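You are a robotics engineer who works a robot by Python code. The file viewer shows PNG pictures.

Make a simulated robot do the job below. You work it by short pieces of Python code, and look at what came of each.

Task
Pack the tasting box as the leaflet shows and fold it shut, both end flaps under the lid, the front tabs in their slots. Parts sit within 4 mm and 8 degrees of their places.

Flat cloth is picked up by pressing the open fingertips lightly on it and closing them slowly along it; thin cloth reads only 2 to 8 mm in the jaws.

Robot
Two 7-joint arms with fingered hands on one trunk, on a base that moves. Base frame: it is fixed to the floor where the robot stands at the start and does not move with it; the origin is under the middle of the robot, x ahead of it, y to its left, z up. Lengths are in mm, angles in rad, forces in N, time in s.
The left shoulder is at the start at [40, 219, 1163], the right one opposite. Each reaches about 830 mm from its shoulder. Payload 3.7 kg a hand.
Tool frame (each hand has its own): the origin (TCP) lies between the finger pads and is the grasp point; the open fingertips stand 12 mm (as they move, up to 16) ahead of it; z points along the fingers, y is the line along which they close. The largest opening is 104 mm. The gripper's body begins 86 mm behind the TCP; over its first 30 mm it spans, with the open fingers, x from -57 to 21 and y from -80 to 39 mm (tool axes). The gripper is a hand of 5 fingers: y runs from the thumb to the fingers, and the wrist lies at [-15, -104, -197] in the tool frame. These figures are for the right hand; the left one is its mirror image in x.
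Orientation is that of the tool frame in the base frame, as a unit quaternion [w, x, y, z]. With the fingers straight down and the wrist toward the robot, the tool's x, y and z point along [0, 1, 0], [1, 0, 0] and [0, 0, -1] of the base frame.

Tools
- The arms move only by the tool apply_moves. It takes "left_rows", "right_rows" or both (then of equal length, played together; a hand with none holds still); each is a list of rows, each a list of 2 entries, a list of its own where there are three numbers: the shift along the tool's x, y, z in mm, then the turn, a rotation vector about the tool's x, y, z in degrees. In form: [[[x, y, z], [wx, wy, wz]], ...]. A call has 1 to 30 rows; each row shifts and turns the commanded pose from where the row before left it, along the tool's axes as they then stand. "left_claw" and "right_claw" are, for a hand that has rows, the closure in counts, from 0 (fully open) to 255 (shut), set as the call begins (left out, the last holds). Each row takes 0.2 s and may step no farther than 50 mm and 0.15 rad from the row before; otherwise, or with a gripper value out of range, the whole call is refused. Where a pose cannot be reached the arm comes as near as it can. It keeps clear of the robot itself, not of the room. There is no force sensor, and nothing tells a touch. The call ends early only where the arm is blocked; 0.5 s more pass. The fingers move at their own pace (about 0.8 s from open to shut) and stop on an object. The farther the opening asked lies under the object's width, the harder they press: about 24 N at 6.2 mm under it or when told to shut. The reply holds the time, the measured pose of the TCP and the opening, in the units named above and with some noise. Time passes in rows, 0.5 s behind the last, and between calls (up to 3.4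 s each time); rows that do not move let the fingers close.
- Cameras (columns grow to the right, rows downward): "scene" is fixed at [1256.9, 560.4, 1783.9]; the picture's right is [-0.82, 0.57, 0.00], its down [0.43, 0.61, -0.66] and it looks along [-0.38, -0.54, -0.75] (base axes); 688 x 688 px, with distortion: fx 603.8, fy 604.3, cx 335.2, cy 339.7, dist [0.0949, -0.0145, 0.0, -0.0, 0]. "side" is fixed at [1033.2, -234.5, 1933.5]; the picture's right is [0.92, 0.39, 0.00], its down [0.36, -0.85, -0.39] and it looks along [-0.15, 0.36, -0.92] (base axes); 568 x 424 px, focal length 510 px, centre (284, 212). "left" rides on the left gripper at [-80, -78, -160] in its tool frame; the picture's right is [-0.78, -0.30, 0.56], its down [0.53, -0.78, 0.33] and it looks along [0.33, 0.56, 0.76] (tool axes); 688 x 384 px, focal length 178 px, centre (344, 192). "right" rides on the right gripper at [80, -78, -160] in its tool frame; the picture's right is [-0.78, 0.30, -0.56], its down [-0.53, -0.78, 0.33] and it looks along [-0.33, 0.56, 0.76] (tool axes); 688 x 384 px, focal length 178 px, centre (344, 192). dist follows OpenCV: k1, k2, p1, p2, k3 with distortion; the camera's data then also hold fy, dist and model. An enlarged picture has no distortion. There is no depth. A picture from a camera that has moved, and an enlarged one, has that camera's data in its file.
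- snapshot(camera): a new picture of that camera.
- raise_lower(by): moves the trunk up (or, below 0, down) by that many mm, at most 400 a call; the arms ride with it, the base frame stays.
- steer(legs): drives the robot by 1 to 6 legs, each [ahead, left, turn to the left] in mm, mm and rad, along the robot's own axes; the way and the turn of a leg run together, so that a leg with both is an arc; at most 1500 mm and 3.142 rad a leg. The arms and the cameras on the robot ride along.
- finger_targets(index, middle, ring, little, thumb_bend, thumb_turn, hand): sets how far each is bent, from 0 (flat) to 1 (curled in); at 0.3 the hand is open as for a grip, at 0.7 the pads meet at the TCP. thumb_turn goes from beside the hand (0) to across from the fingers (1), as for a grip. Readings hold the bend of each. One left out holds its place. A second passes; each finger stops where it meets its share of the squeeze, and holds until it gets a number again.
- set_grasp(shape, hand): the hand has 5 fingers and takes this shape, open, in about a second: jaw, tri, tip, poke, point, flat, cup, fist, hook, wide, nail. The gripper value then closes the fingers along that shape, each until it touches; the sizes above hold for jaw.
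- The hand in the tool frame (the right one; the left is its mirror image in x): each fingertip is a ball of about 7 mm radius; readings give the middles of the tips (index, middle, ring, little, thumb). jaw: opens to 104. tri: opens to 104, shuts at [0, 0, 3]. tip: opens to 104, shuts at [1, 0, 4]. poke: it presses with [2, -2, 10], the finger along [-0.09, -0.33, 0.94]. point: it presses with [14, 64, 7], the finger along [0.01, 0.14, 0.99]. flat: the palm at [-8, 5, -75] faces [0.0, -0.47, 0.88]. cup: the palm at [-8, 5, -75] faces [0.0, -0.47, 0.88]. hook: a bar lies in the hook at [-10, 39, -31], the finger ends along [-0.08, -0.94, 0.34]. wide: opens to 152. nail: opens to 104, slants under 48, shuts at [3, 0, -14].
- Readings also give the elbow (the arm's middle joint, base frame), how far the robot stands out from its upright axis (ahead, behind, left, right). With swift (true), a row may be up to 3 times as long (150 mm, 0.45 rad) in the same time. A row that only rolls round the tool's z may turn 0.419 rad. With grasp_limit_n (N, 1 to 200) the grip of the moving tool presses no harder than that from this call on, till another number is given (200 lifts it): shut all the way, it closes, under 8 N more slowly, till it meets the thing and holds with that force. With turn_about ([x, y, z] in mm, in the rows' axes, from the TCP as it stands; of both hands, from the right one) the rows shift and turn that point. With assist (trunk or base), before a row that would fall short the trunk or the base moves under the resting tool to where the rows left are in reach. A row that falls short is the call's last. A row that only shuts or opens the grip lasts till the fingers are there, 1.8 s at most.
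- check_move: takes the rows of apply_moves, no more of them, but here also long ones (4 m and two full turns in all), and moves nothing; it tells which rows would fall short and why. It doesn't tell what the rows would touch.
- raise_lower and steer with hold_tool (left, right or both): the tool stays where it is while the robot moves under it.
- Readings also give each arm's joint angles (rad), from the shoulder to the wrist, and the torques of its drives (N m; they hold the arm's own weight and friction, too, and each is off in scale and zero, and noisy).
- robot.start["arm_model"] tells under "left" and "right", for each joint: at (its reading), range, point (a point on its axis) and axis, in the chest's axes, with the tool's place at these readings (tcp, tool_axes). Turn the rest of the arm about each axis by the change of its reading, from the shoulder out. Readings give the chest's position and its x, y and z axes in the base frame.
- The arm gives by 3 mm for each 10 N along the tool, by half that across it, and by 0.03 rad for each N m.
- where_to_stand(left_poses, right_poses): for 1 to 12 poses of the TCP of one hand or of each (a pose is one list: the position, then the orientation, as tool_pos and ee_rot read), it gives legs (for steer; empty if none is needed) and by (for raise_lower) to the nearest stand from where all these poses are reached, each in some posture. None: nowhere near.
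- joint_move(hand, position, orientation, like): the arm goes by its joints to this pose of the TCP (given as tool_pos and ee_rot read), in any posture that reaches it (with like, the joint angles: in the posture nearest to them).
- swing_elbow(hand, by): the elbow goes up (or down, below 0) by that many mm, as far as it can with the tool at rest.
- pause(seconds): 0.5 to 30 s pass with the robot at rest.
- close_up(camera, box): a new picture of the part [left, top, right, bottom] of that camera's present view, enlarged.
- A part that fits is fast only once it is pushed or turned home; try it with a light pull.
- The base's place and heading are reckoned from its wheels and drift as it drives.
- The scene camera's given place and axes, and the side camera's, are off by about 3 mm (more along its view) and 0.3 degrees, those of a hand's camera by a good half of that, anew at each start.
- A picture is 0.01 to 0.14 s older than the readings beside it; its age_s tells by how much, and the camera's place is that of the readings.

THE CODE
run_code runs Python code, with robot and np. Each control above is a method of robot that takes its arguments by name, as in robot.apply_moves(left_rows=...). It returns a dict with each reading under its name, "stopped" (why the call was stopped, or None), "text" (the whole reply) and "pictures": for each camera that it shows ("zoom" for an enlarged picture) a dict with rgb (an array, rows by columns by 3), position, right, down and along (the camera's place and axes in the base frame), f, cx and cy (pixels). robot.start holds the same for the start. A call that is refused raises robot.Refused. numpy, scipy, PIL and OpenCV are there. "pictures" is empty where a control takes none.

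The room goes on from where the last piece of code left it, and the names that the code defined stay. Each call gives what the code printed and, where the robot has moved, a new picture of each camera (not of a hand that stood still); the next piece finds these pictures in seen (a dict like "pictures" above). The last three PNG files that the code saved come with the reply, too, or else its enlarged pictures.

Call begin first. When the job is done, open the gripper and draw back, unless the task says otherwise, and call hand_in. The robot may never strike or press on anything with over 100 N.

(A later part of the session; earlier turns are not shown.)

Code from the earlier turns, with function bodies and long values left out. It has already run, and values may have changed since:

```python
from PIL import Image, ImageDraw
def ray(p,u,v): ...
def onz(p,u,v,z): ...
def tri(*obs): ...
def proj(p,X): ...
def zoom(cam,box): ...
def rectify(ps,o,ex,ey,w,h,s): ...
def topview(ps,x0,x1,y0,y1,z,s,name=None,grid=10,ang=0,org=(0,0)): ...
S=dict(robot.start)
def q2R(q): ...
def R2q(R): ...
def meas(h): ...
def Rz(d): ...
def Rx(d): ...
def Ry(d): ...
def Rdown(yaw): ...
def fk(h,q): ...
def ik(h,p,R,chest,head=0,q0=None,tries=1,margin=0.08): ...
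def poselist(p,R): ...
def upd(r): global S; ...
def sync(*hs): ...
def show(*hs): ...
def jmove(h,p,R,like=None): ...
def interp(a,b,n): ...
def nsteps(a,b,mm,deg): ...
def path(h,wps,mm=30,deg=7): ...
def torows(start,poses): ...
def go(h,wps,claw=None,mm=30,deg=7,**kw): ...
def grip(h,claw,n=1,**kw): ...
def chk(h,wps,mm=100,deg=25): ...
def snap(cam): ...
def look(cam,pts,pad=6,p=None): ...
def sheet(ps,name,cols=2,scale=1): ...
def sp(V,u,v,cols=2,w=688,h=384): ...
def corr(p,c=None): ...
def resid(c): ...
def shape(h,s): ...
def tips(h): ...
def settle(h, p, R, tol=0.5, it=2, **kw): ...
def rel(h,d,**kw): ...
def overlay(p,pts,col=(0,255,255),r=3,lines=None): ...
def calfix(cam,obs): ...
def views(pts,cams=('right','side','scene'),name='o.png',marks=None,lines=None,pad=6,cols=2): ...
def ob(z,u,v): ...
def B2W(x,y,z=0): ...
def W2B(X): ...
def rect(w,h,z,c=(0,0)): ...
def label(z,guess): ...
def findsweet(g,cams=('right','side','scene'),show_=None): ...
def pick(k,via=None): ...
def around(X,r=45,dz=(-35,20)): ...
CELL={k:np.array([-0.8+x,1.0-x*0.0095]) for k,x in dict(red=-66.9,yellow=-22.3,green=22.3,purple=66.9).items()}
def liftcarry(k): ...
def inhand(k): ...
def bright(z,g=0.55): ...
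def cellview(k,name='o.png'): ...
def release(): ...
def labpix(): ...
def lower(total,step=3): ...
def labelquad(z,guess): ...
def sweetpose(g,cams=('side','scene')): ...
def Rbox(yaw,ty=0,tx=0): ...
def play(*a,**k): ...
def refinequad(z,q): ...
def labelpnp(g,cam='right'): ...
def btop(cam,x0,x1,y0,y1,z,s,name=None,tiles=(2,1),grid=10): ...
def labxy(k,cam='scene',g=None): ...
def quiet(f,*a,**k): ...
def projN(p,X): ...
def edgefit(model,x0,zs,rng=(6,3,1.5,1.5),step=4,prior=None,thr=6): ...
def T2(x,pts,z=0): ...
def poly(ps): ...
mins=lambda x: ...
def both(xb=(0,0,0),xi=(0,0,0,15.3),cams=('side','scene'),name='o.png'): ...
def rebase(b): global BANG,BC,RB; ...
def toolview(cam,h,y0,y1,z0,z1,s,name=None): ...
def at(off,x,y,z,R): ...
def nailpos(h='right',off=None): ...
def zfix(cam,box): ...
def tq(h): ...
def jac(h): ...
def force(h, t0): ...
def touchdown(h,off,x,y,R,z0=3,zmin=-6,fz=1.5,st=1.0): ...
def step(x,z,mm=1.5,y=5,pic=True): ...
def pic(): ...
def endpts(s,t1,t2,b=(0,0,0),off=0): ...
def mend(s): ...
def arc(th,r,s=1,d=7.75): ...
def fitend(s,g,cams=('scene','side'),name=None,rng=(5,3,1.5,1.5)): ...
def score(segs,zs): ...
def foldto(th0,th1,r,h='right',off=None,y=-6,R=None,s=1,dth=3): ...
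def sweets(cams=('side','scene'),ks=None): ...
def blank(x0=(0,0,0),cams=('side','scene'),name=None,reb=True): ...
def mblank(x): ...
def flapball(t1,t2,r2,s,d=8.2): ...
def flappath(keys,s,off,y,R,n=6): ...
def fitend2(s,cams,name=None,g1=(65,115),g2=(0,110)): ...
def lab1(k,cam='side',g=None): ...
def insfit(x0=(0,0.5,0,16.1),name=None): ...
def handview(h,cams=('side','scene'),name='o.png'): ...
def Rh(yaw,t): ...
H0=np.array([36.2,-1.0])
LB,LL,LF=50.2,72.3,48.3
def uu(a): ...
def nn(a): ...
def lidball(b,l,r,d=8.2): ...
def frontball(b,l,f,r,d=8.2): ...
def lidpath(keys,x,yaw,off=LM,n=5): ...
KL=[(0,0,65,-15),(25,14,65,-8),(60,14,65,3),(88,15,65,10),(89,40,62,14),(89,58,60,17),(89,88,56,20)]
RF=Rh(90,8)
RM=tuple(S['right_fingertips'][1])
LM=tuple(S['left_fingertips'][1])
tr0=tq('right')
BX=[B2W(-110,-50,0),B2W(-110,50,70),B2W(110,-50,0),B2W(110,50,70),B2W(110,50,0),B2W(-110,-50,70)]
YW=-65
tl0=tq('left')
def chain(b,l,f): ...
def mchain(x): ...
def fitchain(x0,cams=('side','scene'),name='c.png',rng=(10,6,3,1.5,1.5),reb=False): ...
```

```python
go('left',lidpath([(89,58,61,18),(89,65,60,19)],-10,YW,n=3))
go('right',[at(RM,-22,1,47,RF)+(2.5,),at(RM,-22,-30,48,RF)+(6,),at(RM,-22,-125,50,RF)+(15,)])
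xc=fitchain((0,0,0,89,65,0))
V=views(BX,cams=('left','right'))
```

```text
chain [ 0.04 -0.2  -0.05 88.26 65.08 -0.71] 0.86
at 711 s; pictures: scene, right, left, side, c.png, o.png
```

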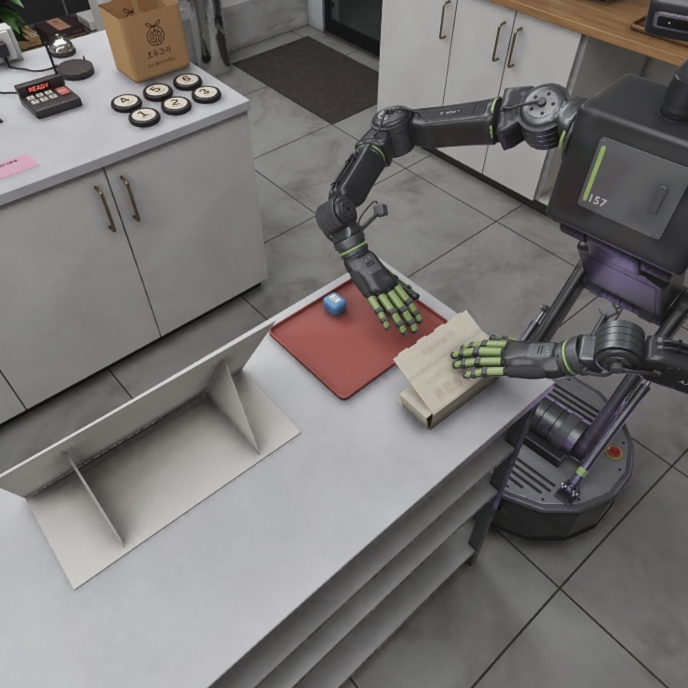

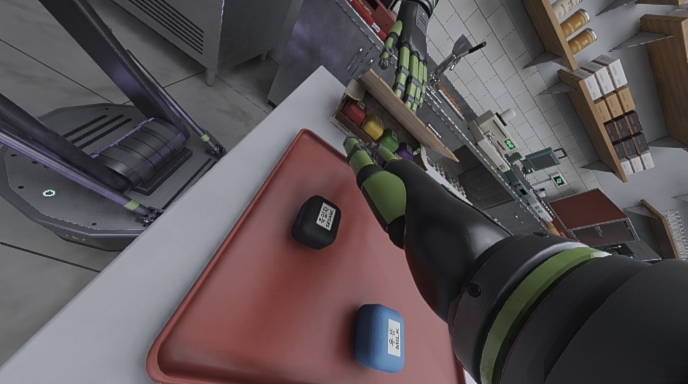

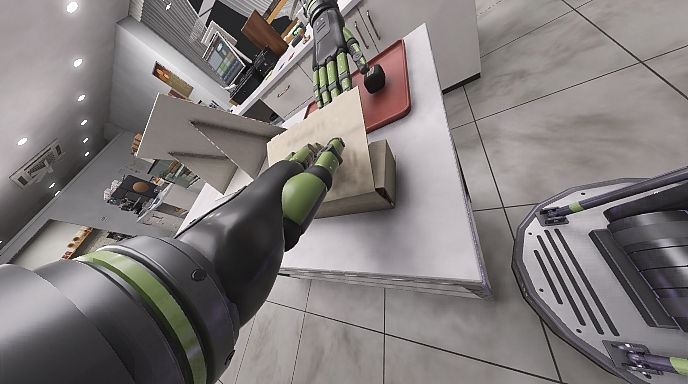

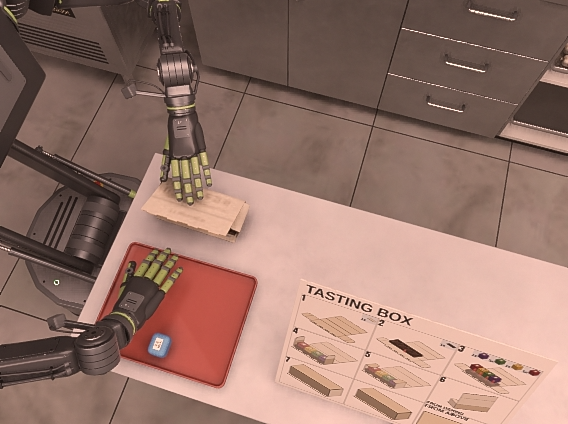

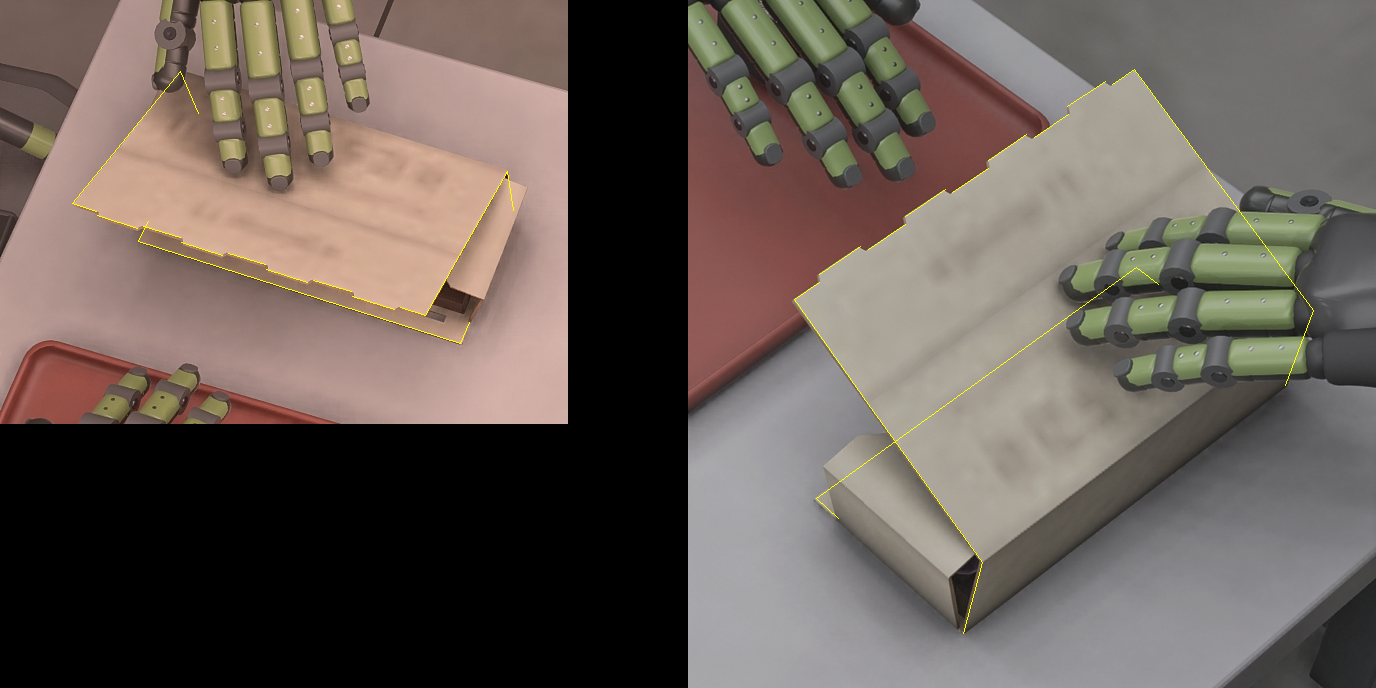

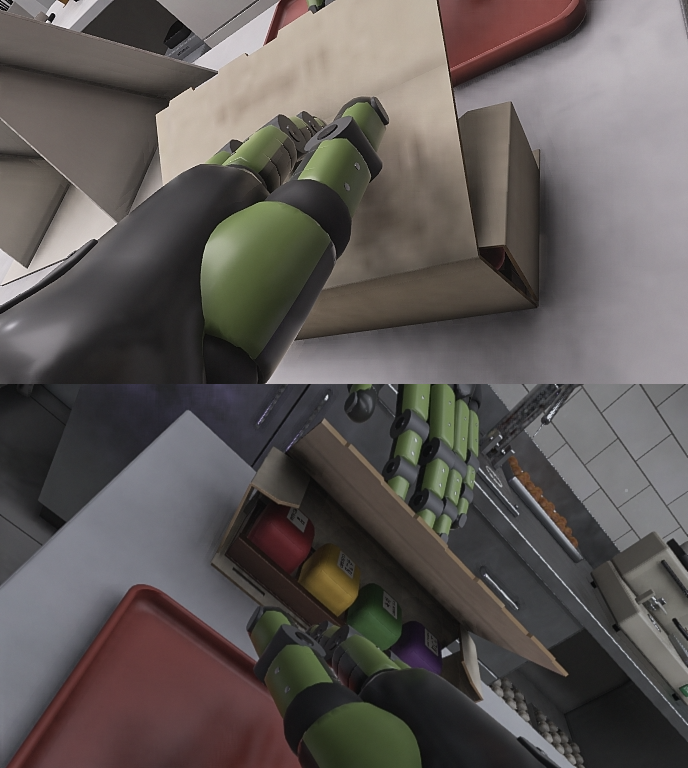

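```python
z=look('right',[B2W(x,y,zz_) for x in(-90,90) for y in(-35,20) for zz_ in(10,40)],1)
offs={'red':(1.4,.7),'yellow':(.2,0),'green':(-1.2,.5),'purple':(-1.7,1.9)}
lab=[[B2W(CELL[k][0]+offs[k][0]+a,offs[k][1]+b,36.7) for a,b in[(-7,-11),(7,-11),(7,11),(-7,11),(-7,-11)]] for k in CELL]
I=overlay(bright(z,.55),[],lines=lab);I.resize((I.width*2,I.height*2),Image.LANCZOS).save('s.png')
tl0=tq('left')
go('left',lidpath([(89,65,60,19),(90,80,59,21),(90,89,58.5,22)],-10,YW,n=5))
print(nailpos('left',LM),force('left',tl0))
xc=fitchain((0,0,0,90,88,0))
V=views(BX,cams=('left','right'))
```

```text
[ -9.18 -24.35  57.38] [ 0.27 -0.12  0.45]
chain [-0.34 -4.32  0.04 84.8  94.85 -1.15] 0.82
at 714 s; pictures: scene, left, side, s.png, c.png, o.png
```

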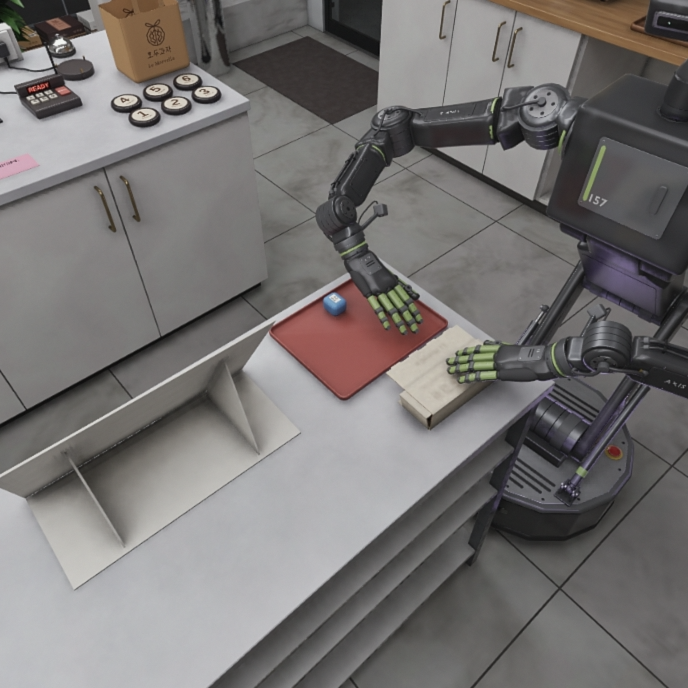

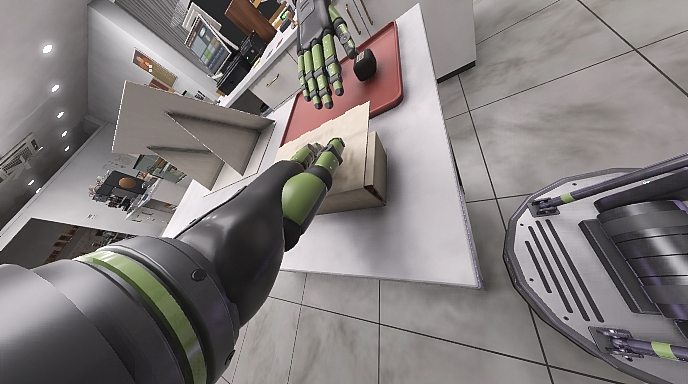

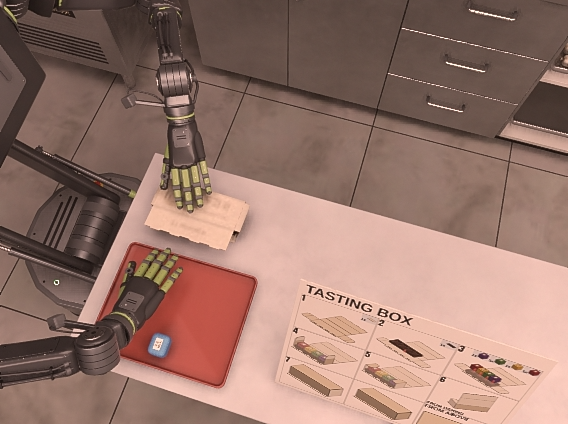

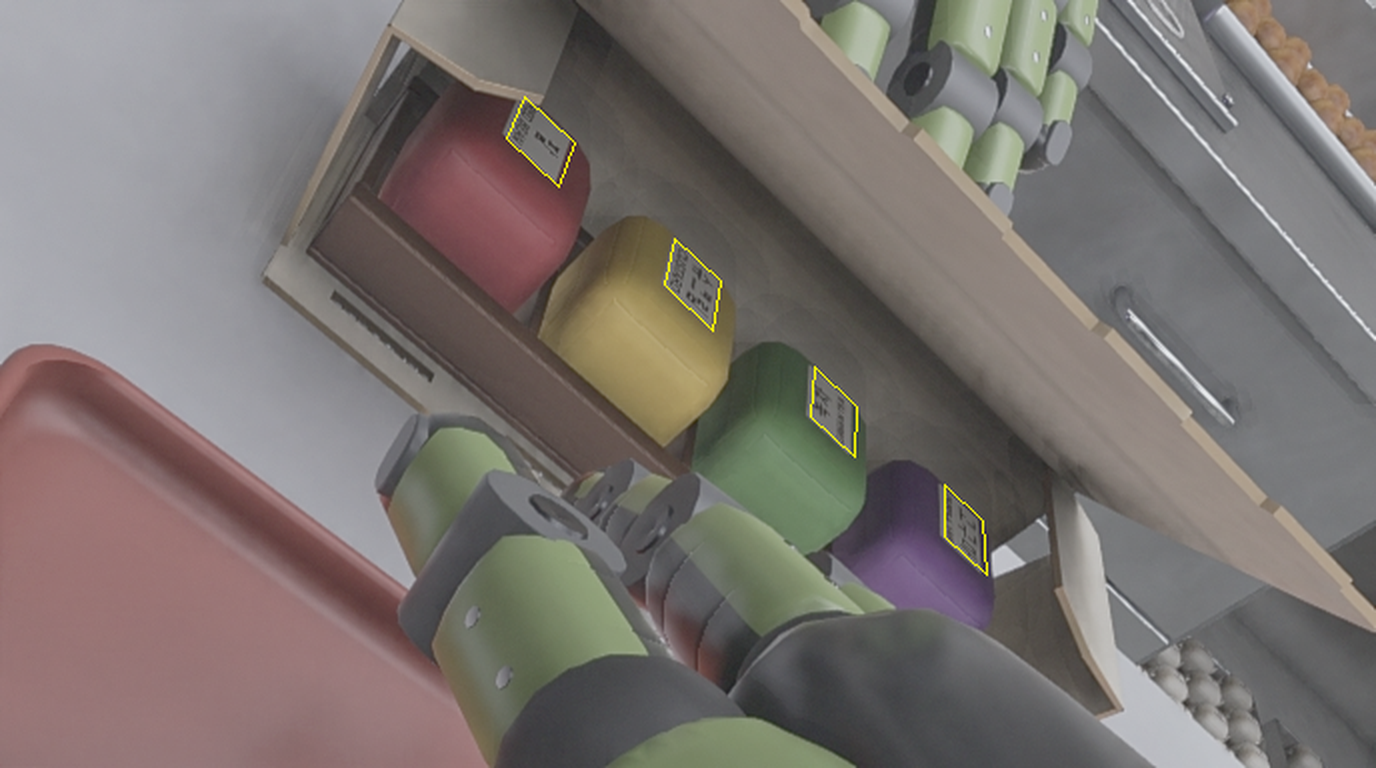

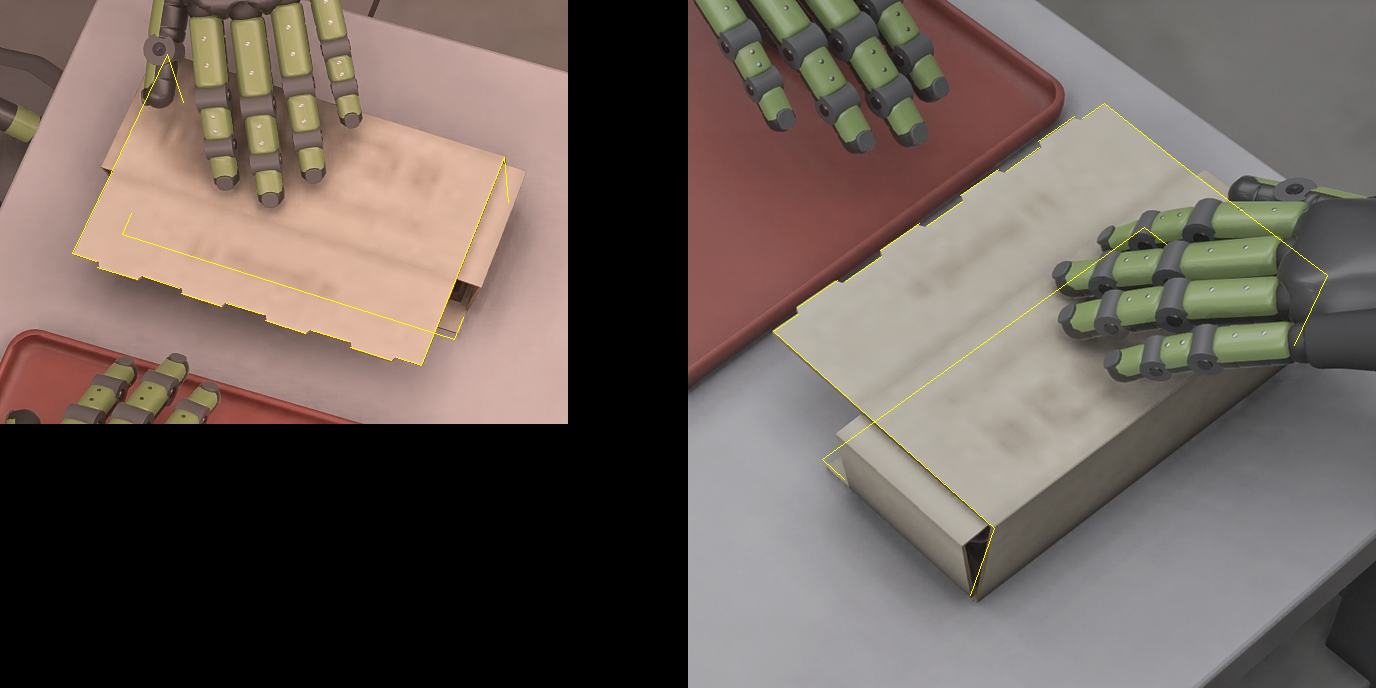

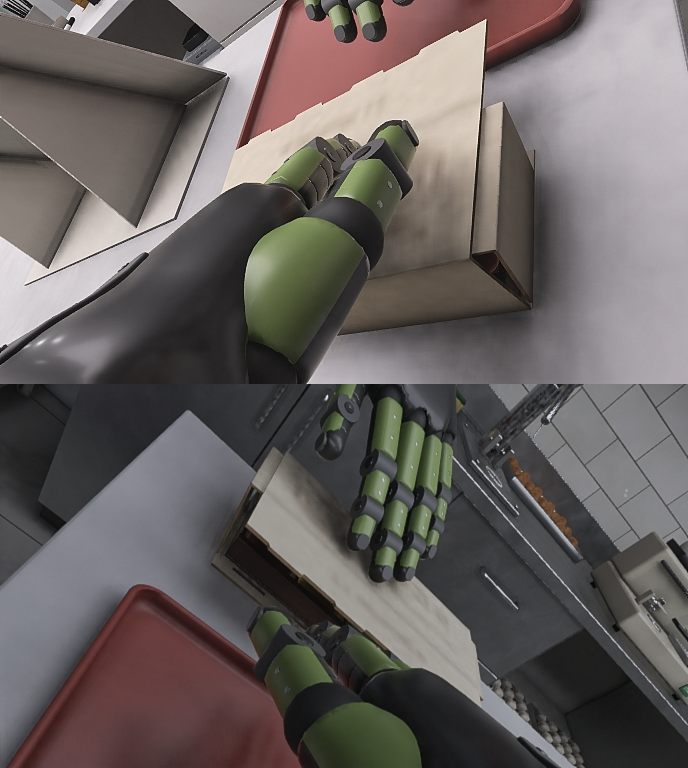

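```python
go('left',[at(LM,-10,-22.5,57,Rh(YW,6))+(1,)])
RF2=Rh(90,-2)
def frontpath(keys,x=0,R=None,n=6):
    ps=[]
    for k0,k1 in zip(keys[:-1],keys[1:]):
        for t in np.linspace(0,1,n+1)[1:]:
            k=np.array(k0)*(1-t)+np.array(k1)*t;y,z=frontball(*k);ps.append(at(RM,x,y,z,RF2 if R is None else R))
    return ps
go('right',[at(RM,-10,-125,85,RF2)+(15,),at(RM,0,-78,80,RF2)+(15,),at(RM,0,-78,64,RF2)+(6,)])
tr0=tq('right')
go('right',frontpath([(90,90,-5,42),(90,90,20,41),(90,90,45,39)],n=6))
print(nailpos('right',RM),force('right',tr0),force('left',tl0))
xc=fitchain((0,0,0,90,90,44),rng=(4,3,1.5,1.5))
V=views(BX,cams=('left','right'))
```

```text
[  2.84 -69.14  29.62] [ 0.07 -1.53  3.92] [-0.29  0.2  -0.1 ]
chain [-0.21 -1.73 -0.1  87.68 93.24 37.86] 0.79
at 721 s; pictures: scene, right, side, c.png, o.png
```

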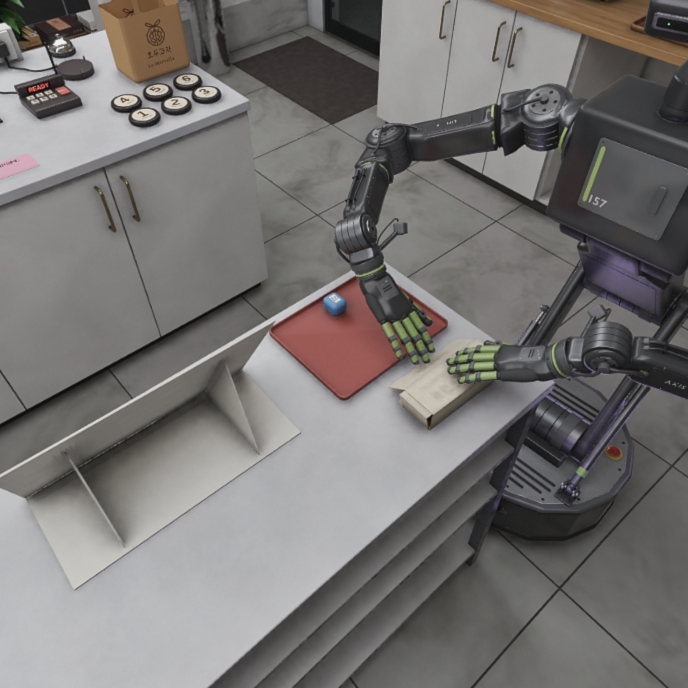

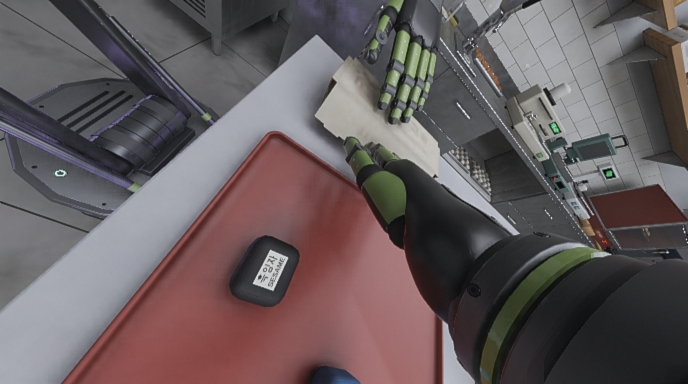

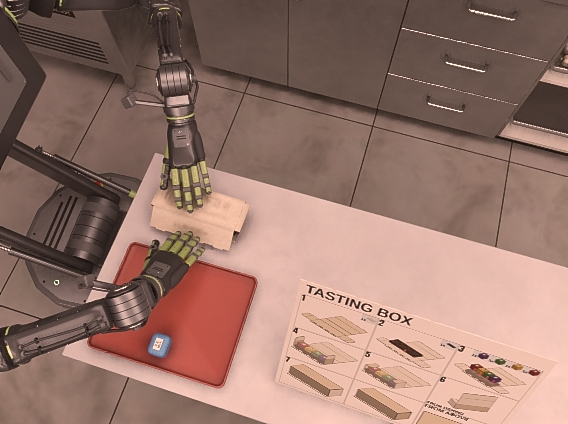

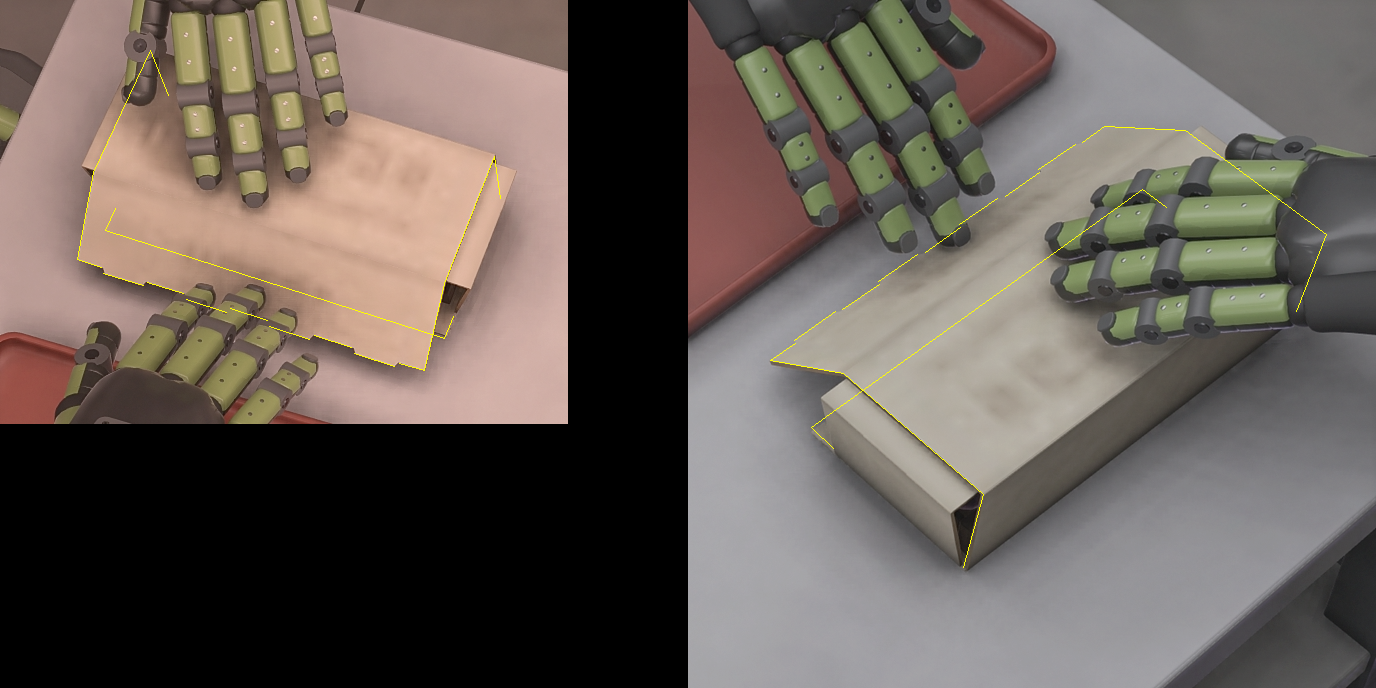

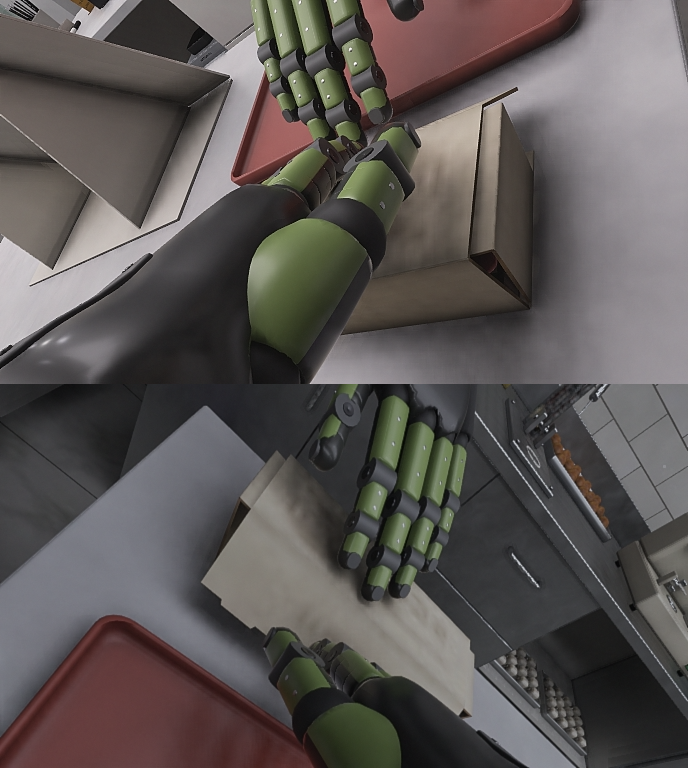

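```python
go('left',[at(LM,-10,-23,53.5,Rh(YW,6))+(1.5,)]);print(force('left',tl0))
go('right',frontpath([(90,90,45,39),(90,90,72,37)],n=8))
print(nailpos('right',RM),force('right',tr0),force('left',tl0))
xc=fitchain((0,0,0,90,90,68),rng=(4,3,1.5,1.5))
V=views(BX,cams=('left','right'))
```

```text
[-0.63  0.14  1.36]
[  2.05 -54.82  16.57] [ 0.63 -2.55  1.02] [0.06 0.16 1.64]
chain [-0.56  0.3   0.59 84.76 95.76 62.77] 0.72
at 724 s; pictures: scene, right, side, c.png, o.png
```

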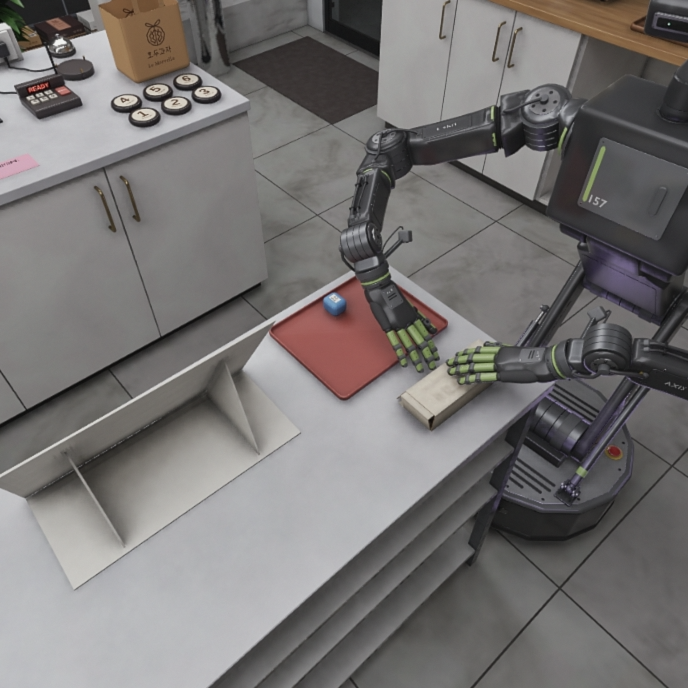

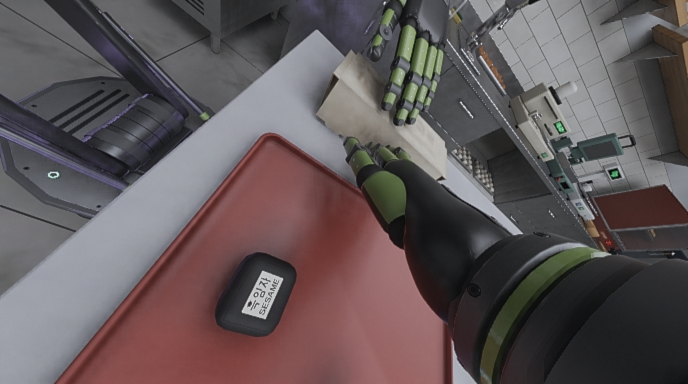

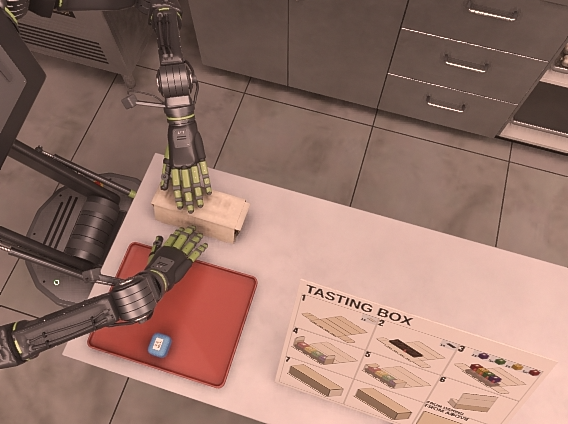

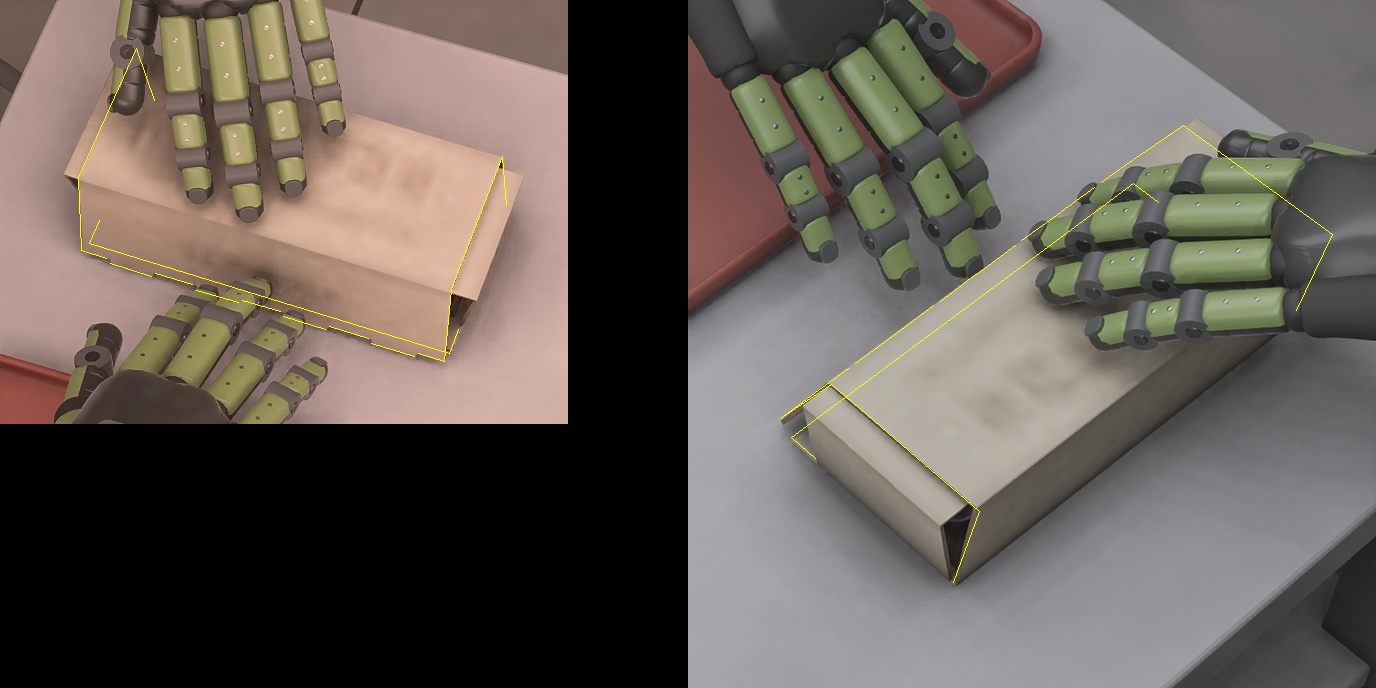

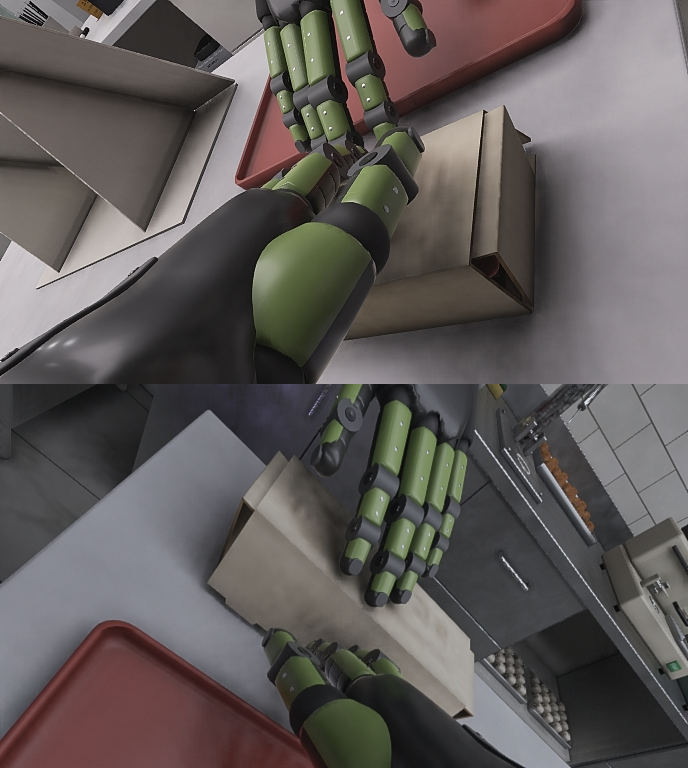

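```python
go('right',frontpath([(90,90,72,37),(90,90,30,40)],n=6)+[at(RM,0,-100,50,RF2)+(10,),at(RM,0,-135,70,RF2)+(15,)])
def mbase(x):
    return poly(T2(x[:3],[(-95.3,37.2,-1.5),(95.3,37.2,-1.5)]))+poly(T2(x[:3],[(96.2,34,-1.5),(96.2,-34,-1.5)]))
_mchain0=mchain
def mchain(x): return _mchain0(x)+mbase(x)
xc=fitchain((0,2,0,88,92,40),rng=(6,3,1.5,1.5),name='c0.png')
go('left',lidpath([(89,90,58,22),(78,76,59,20),(62,58,60,16)],-10,YW,n=5)+[at(LM,-10,90,130,Rh(YW,12))+(15,),at(LM,-60,120,190,Rh(YW,12))+(25,)])
V=views([B2W(x,y,z) for x in(-110,110) for y in(-60,70) for z in(0,120)],cams=('right','side','scene'))
```

```text
chain [-0.54  1.87  0.43 87.83 92.75 38.47] 0.82
at 732 s; pictures: scene, right, left, side, c0.png, o.png
```

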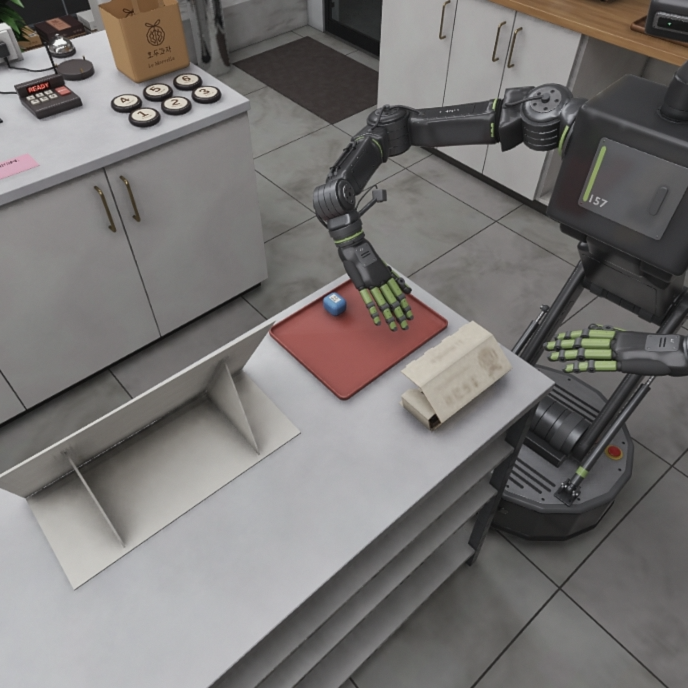

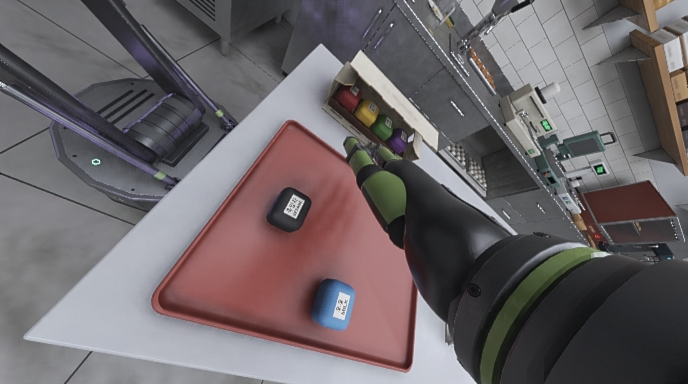

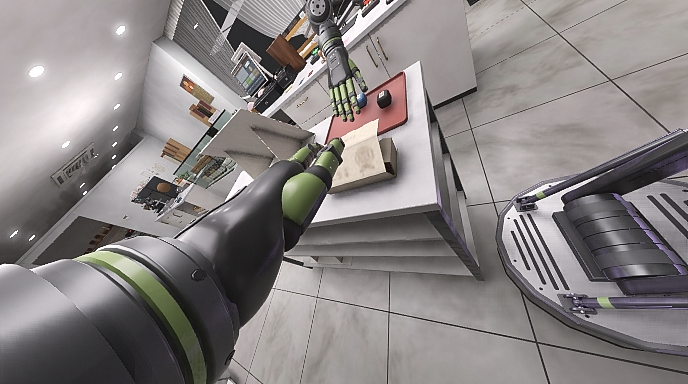

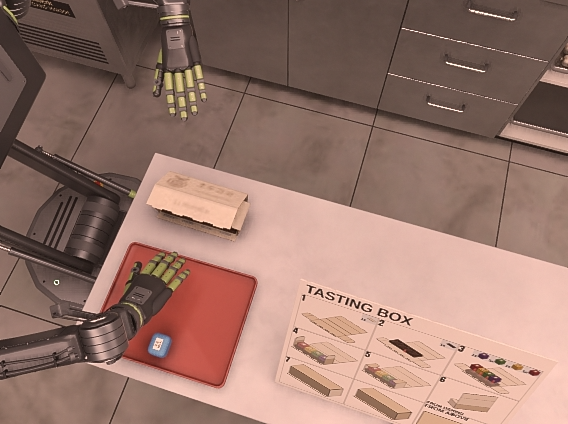

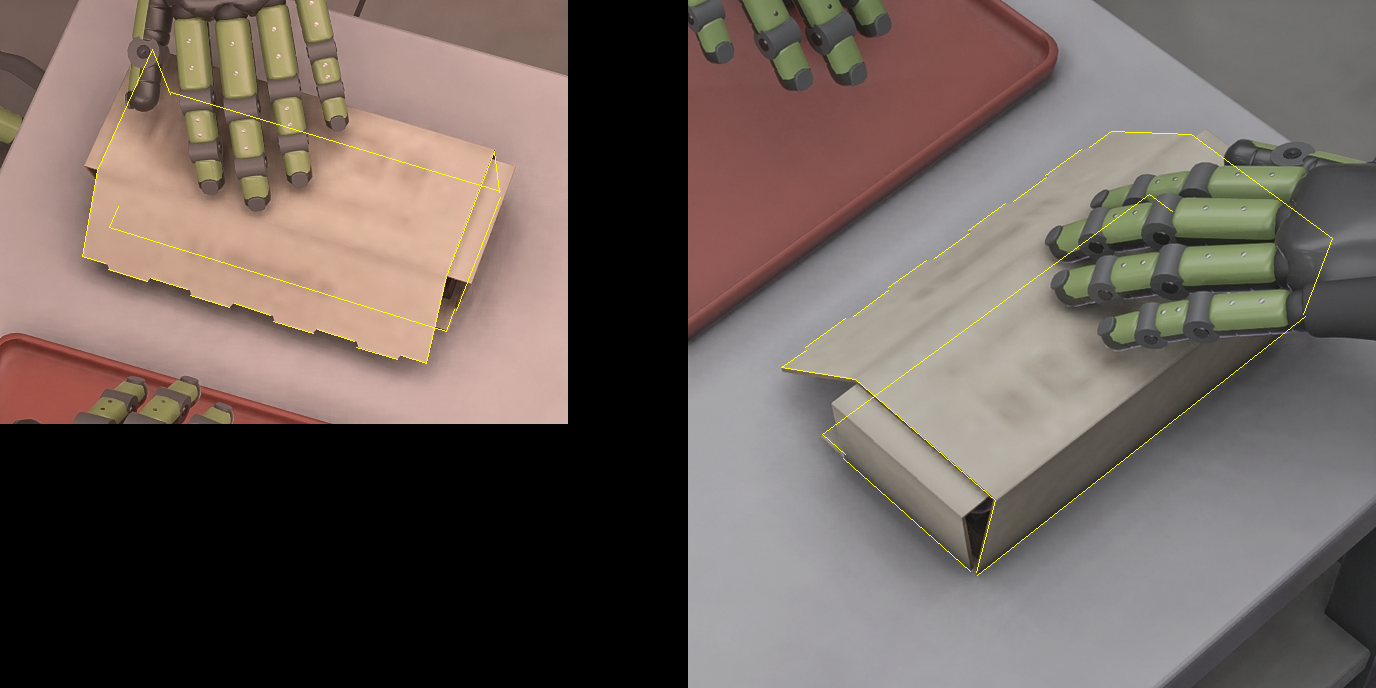

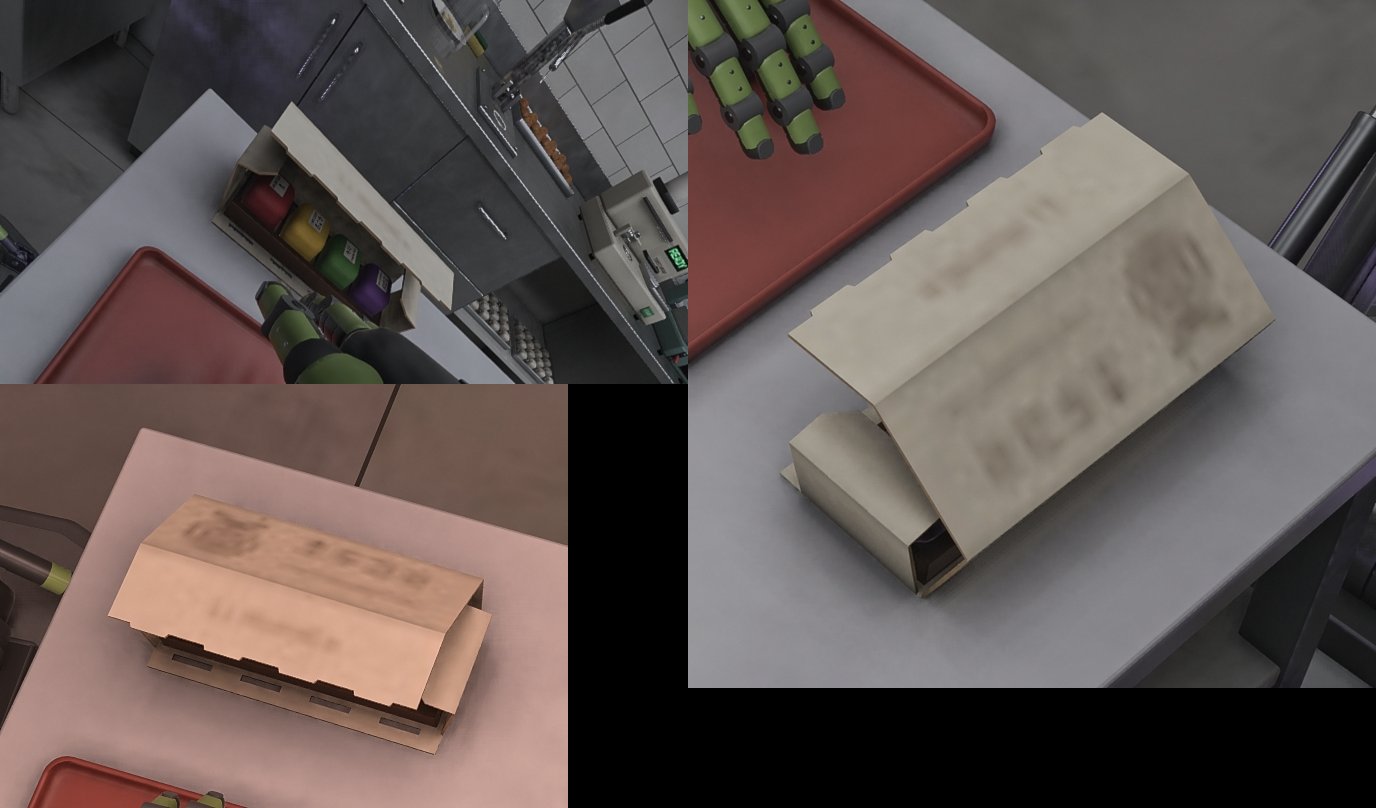

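```python
def mstrip(x):
    o=poly(T2(x[:3],[(-95.3,-34,0),(-95.3,-46.8,0),(95.3,-46.8,0),(95.3,-34,0)]))
    for c in(-69,-23,23,69): o+=poly(T2(x[:3],[(c-13,-38.2,0),(c+13,-38.2,0),(c+13,-34.1,0),(c-13,-34.1,0),(c-13,-38.2,0)]))
    return o
zs=[look('side',[B2W(x,y,0) for x in(-100,100) for y in(-50,-25)],3)]
b,e=edgefit(mstrip,(-0.5,1.9,0.4),zs,rng=(2,1.2,1));print(b,e)
I=overlay(zs[0],[],lines=[list(s) for s in mstrip(b)]);I.resize((I.width*2,I.height*2),Image.LANCZOS).save('s.png')
rebase(b)
mchain=_mchain0
xc=fitchain((0,0,0,63,70,38),rng=(10,6,3,1.5,1.5))
print(fitend2(1,('side','scene'),None,g1=(65,100),g2=(60,110)))
shape('left','jaw');grip('left',120,n=5);upd(robot.pause(seconds=1));show('left');print(S['left_fingertips'])
```

```text
[-0.44  2.49  0.5 ] 0.99
box frame [678.24 111.52 852.  ] 5.396850183059698
chain [-0.27  0.26 -0.03 69.76 73.47 36.66] 0.95
end 1 (np.float64(74.0), np.float64(87.0)) 65.3
(np.float64(74.0), np.float64(87.0))
left [ 550.5  304.7 1000.1] err [ 1.  -0.5 -0.7] [ 0.3 -0.2  0.1] w 54.3 q [1.065, 1.197, -0.934, 2.117, 1.822, -1.004, -0.429] el [257.2, 599.2, 1110.6]
[[-6.0, 33.9, 3.4], [10.5, 33.6, 4.1], [27.5, 34.9, 0.0], [42.5, 37.1, -12.2], [0.4, -34.1, 3.5]]
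at 736 s; pictures: scene, left, side, s.png, c.png
```

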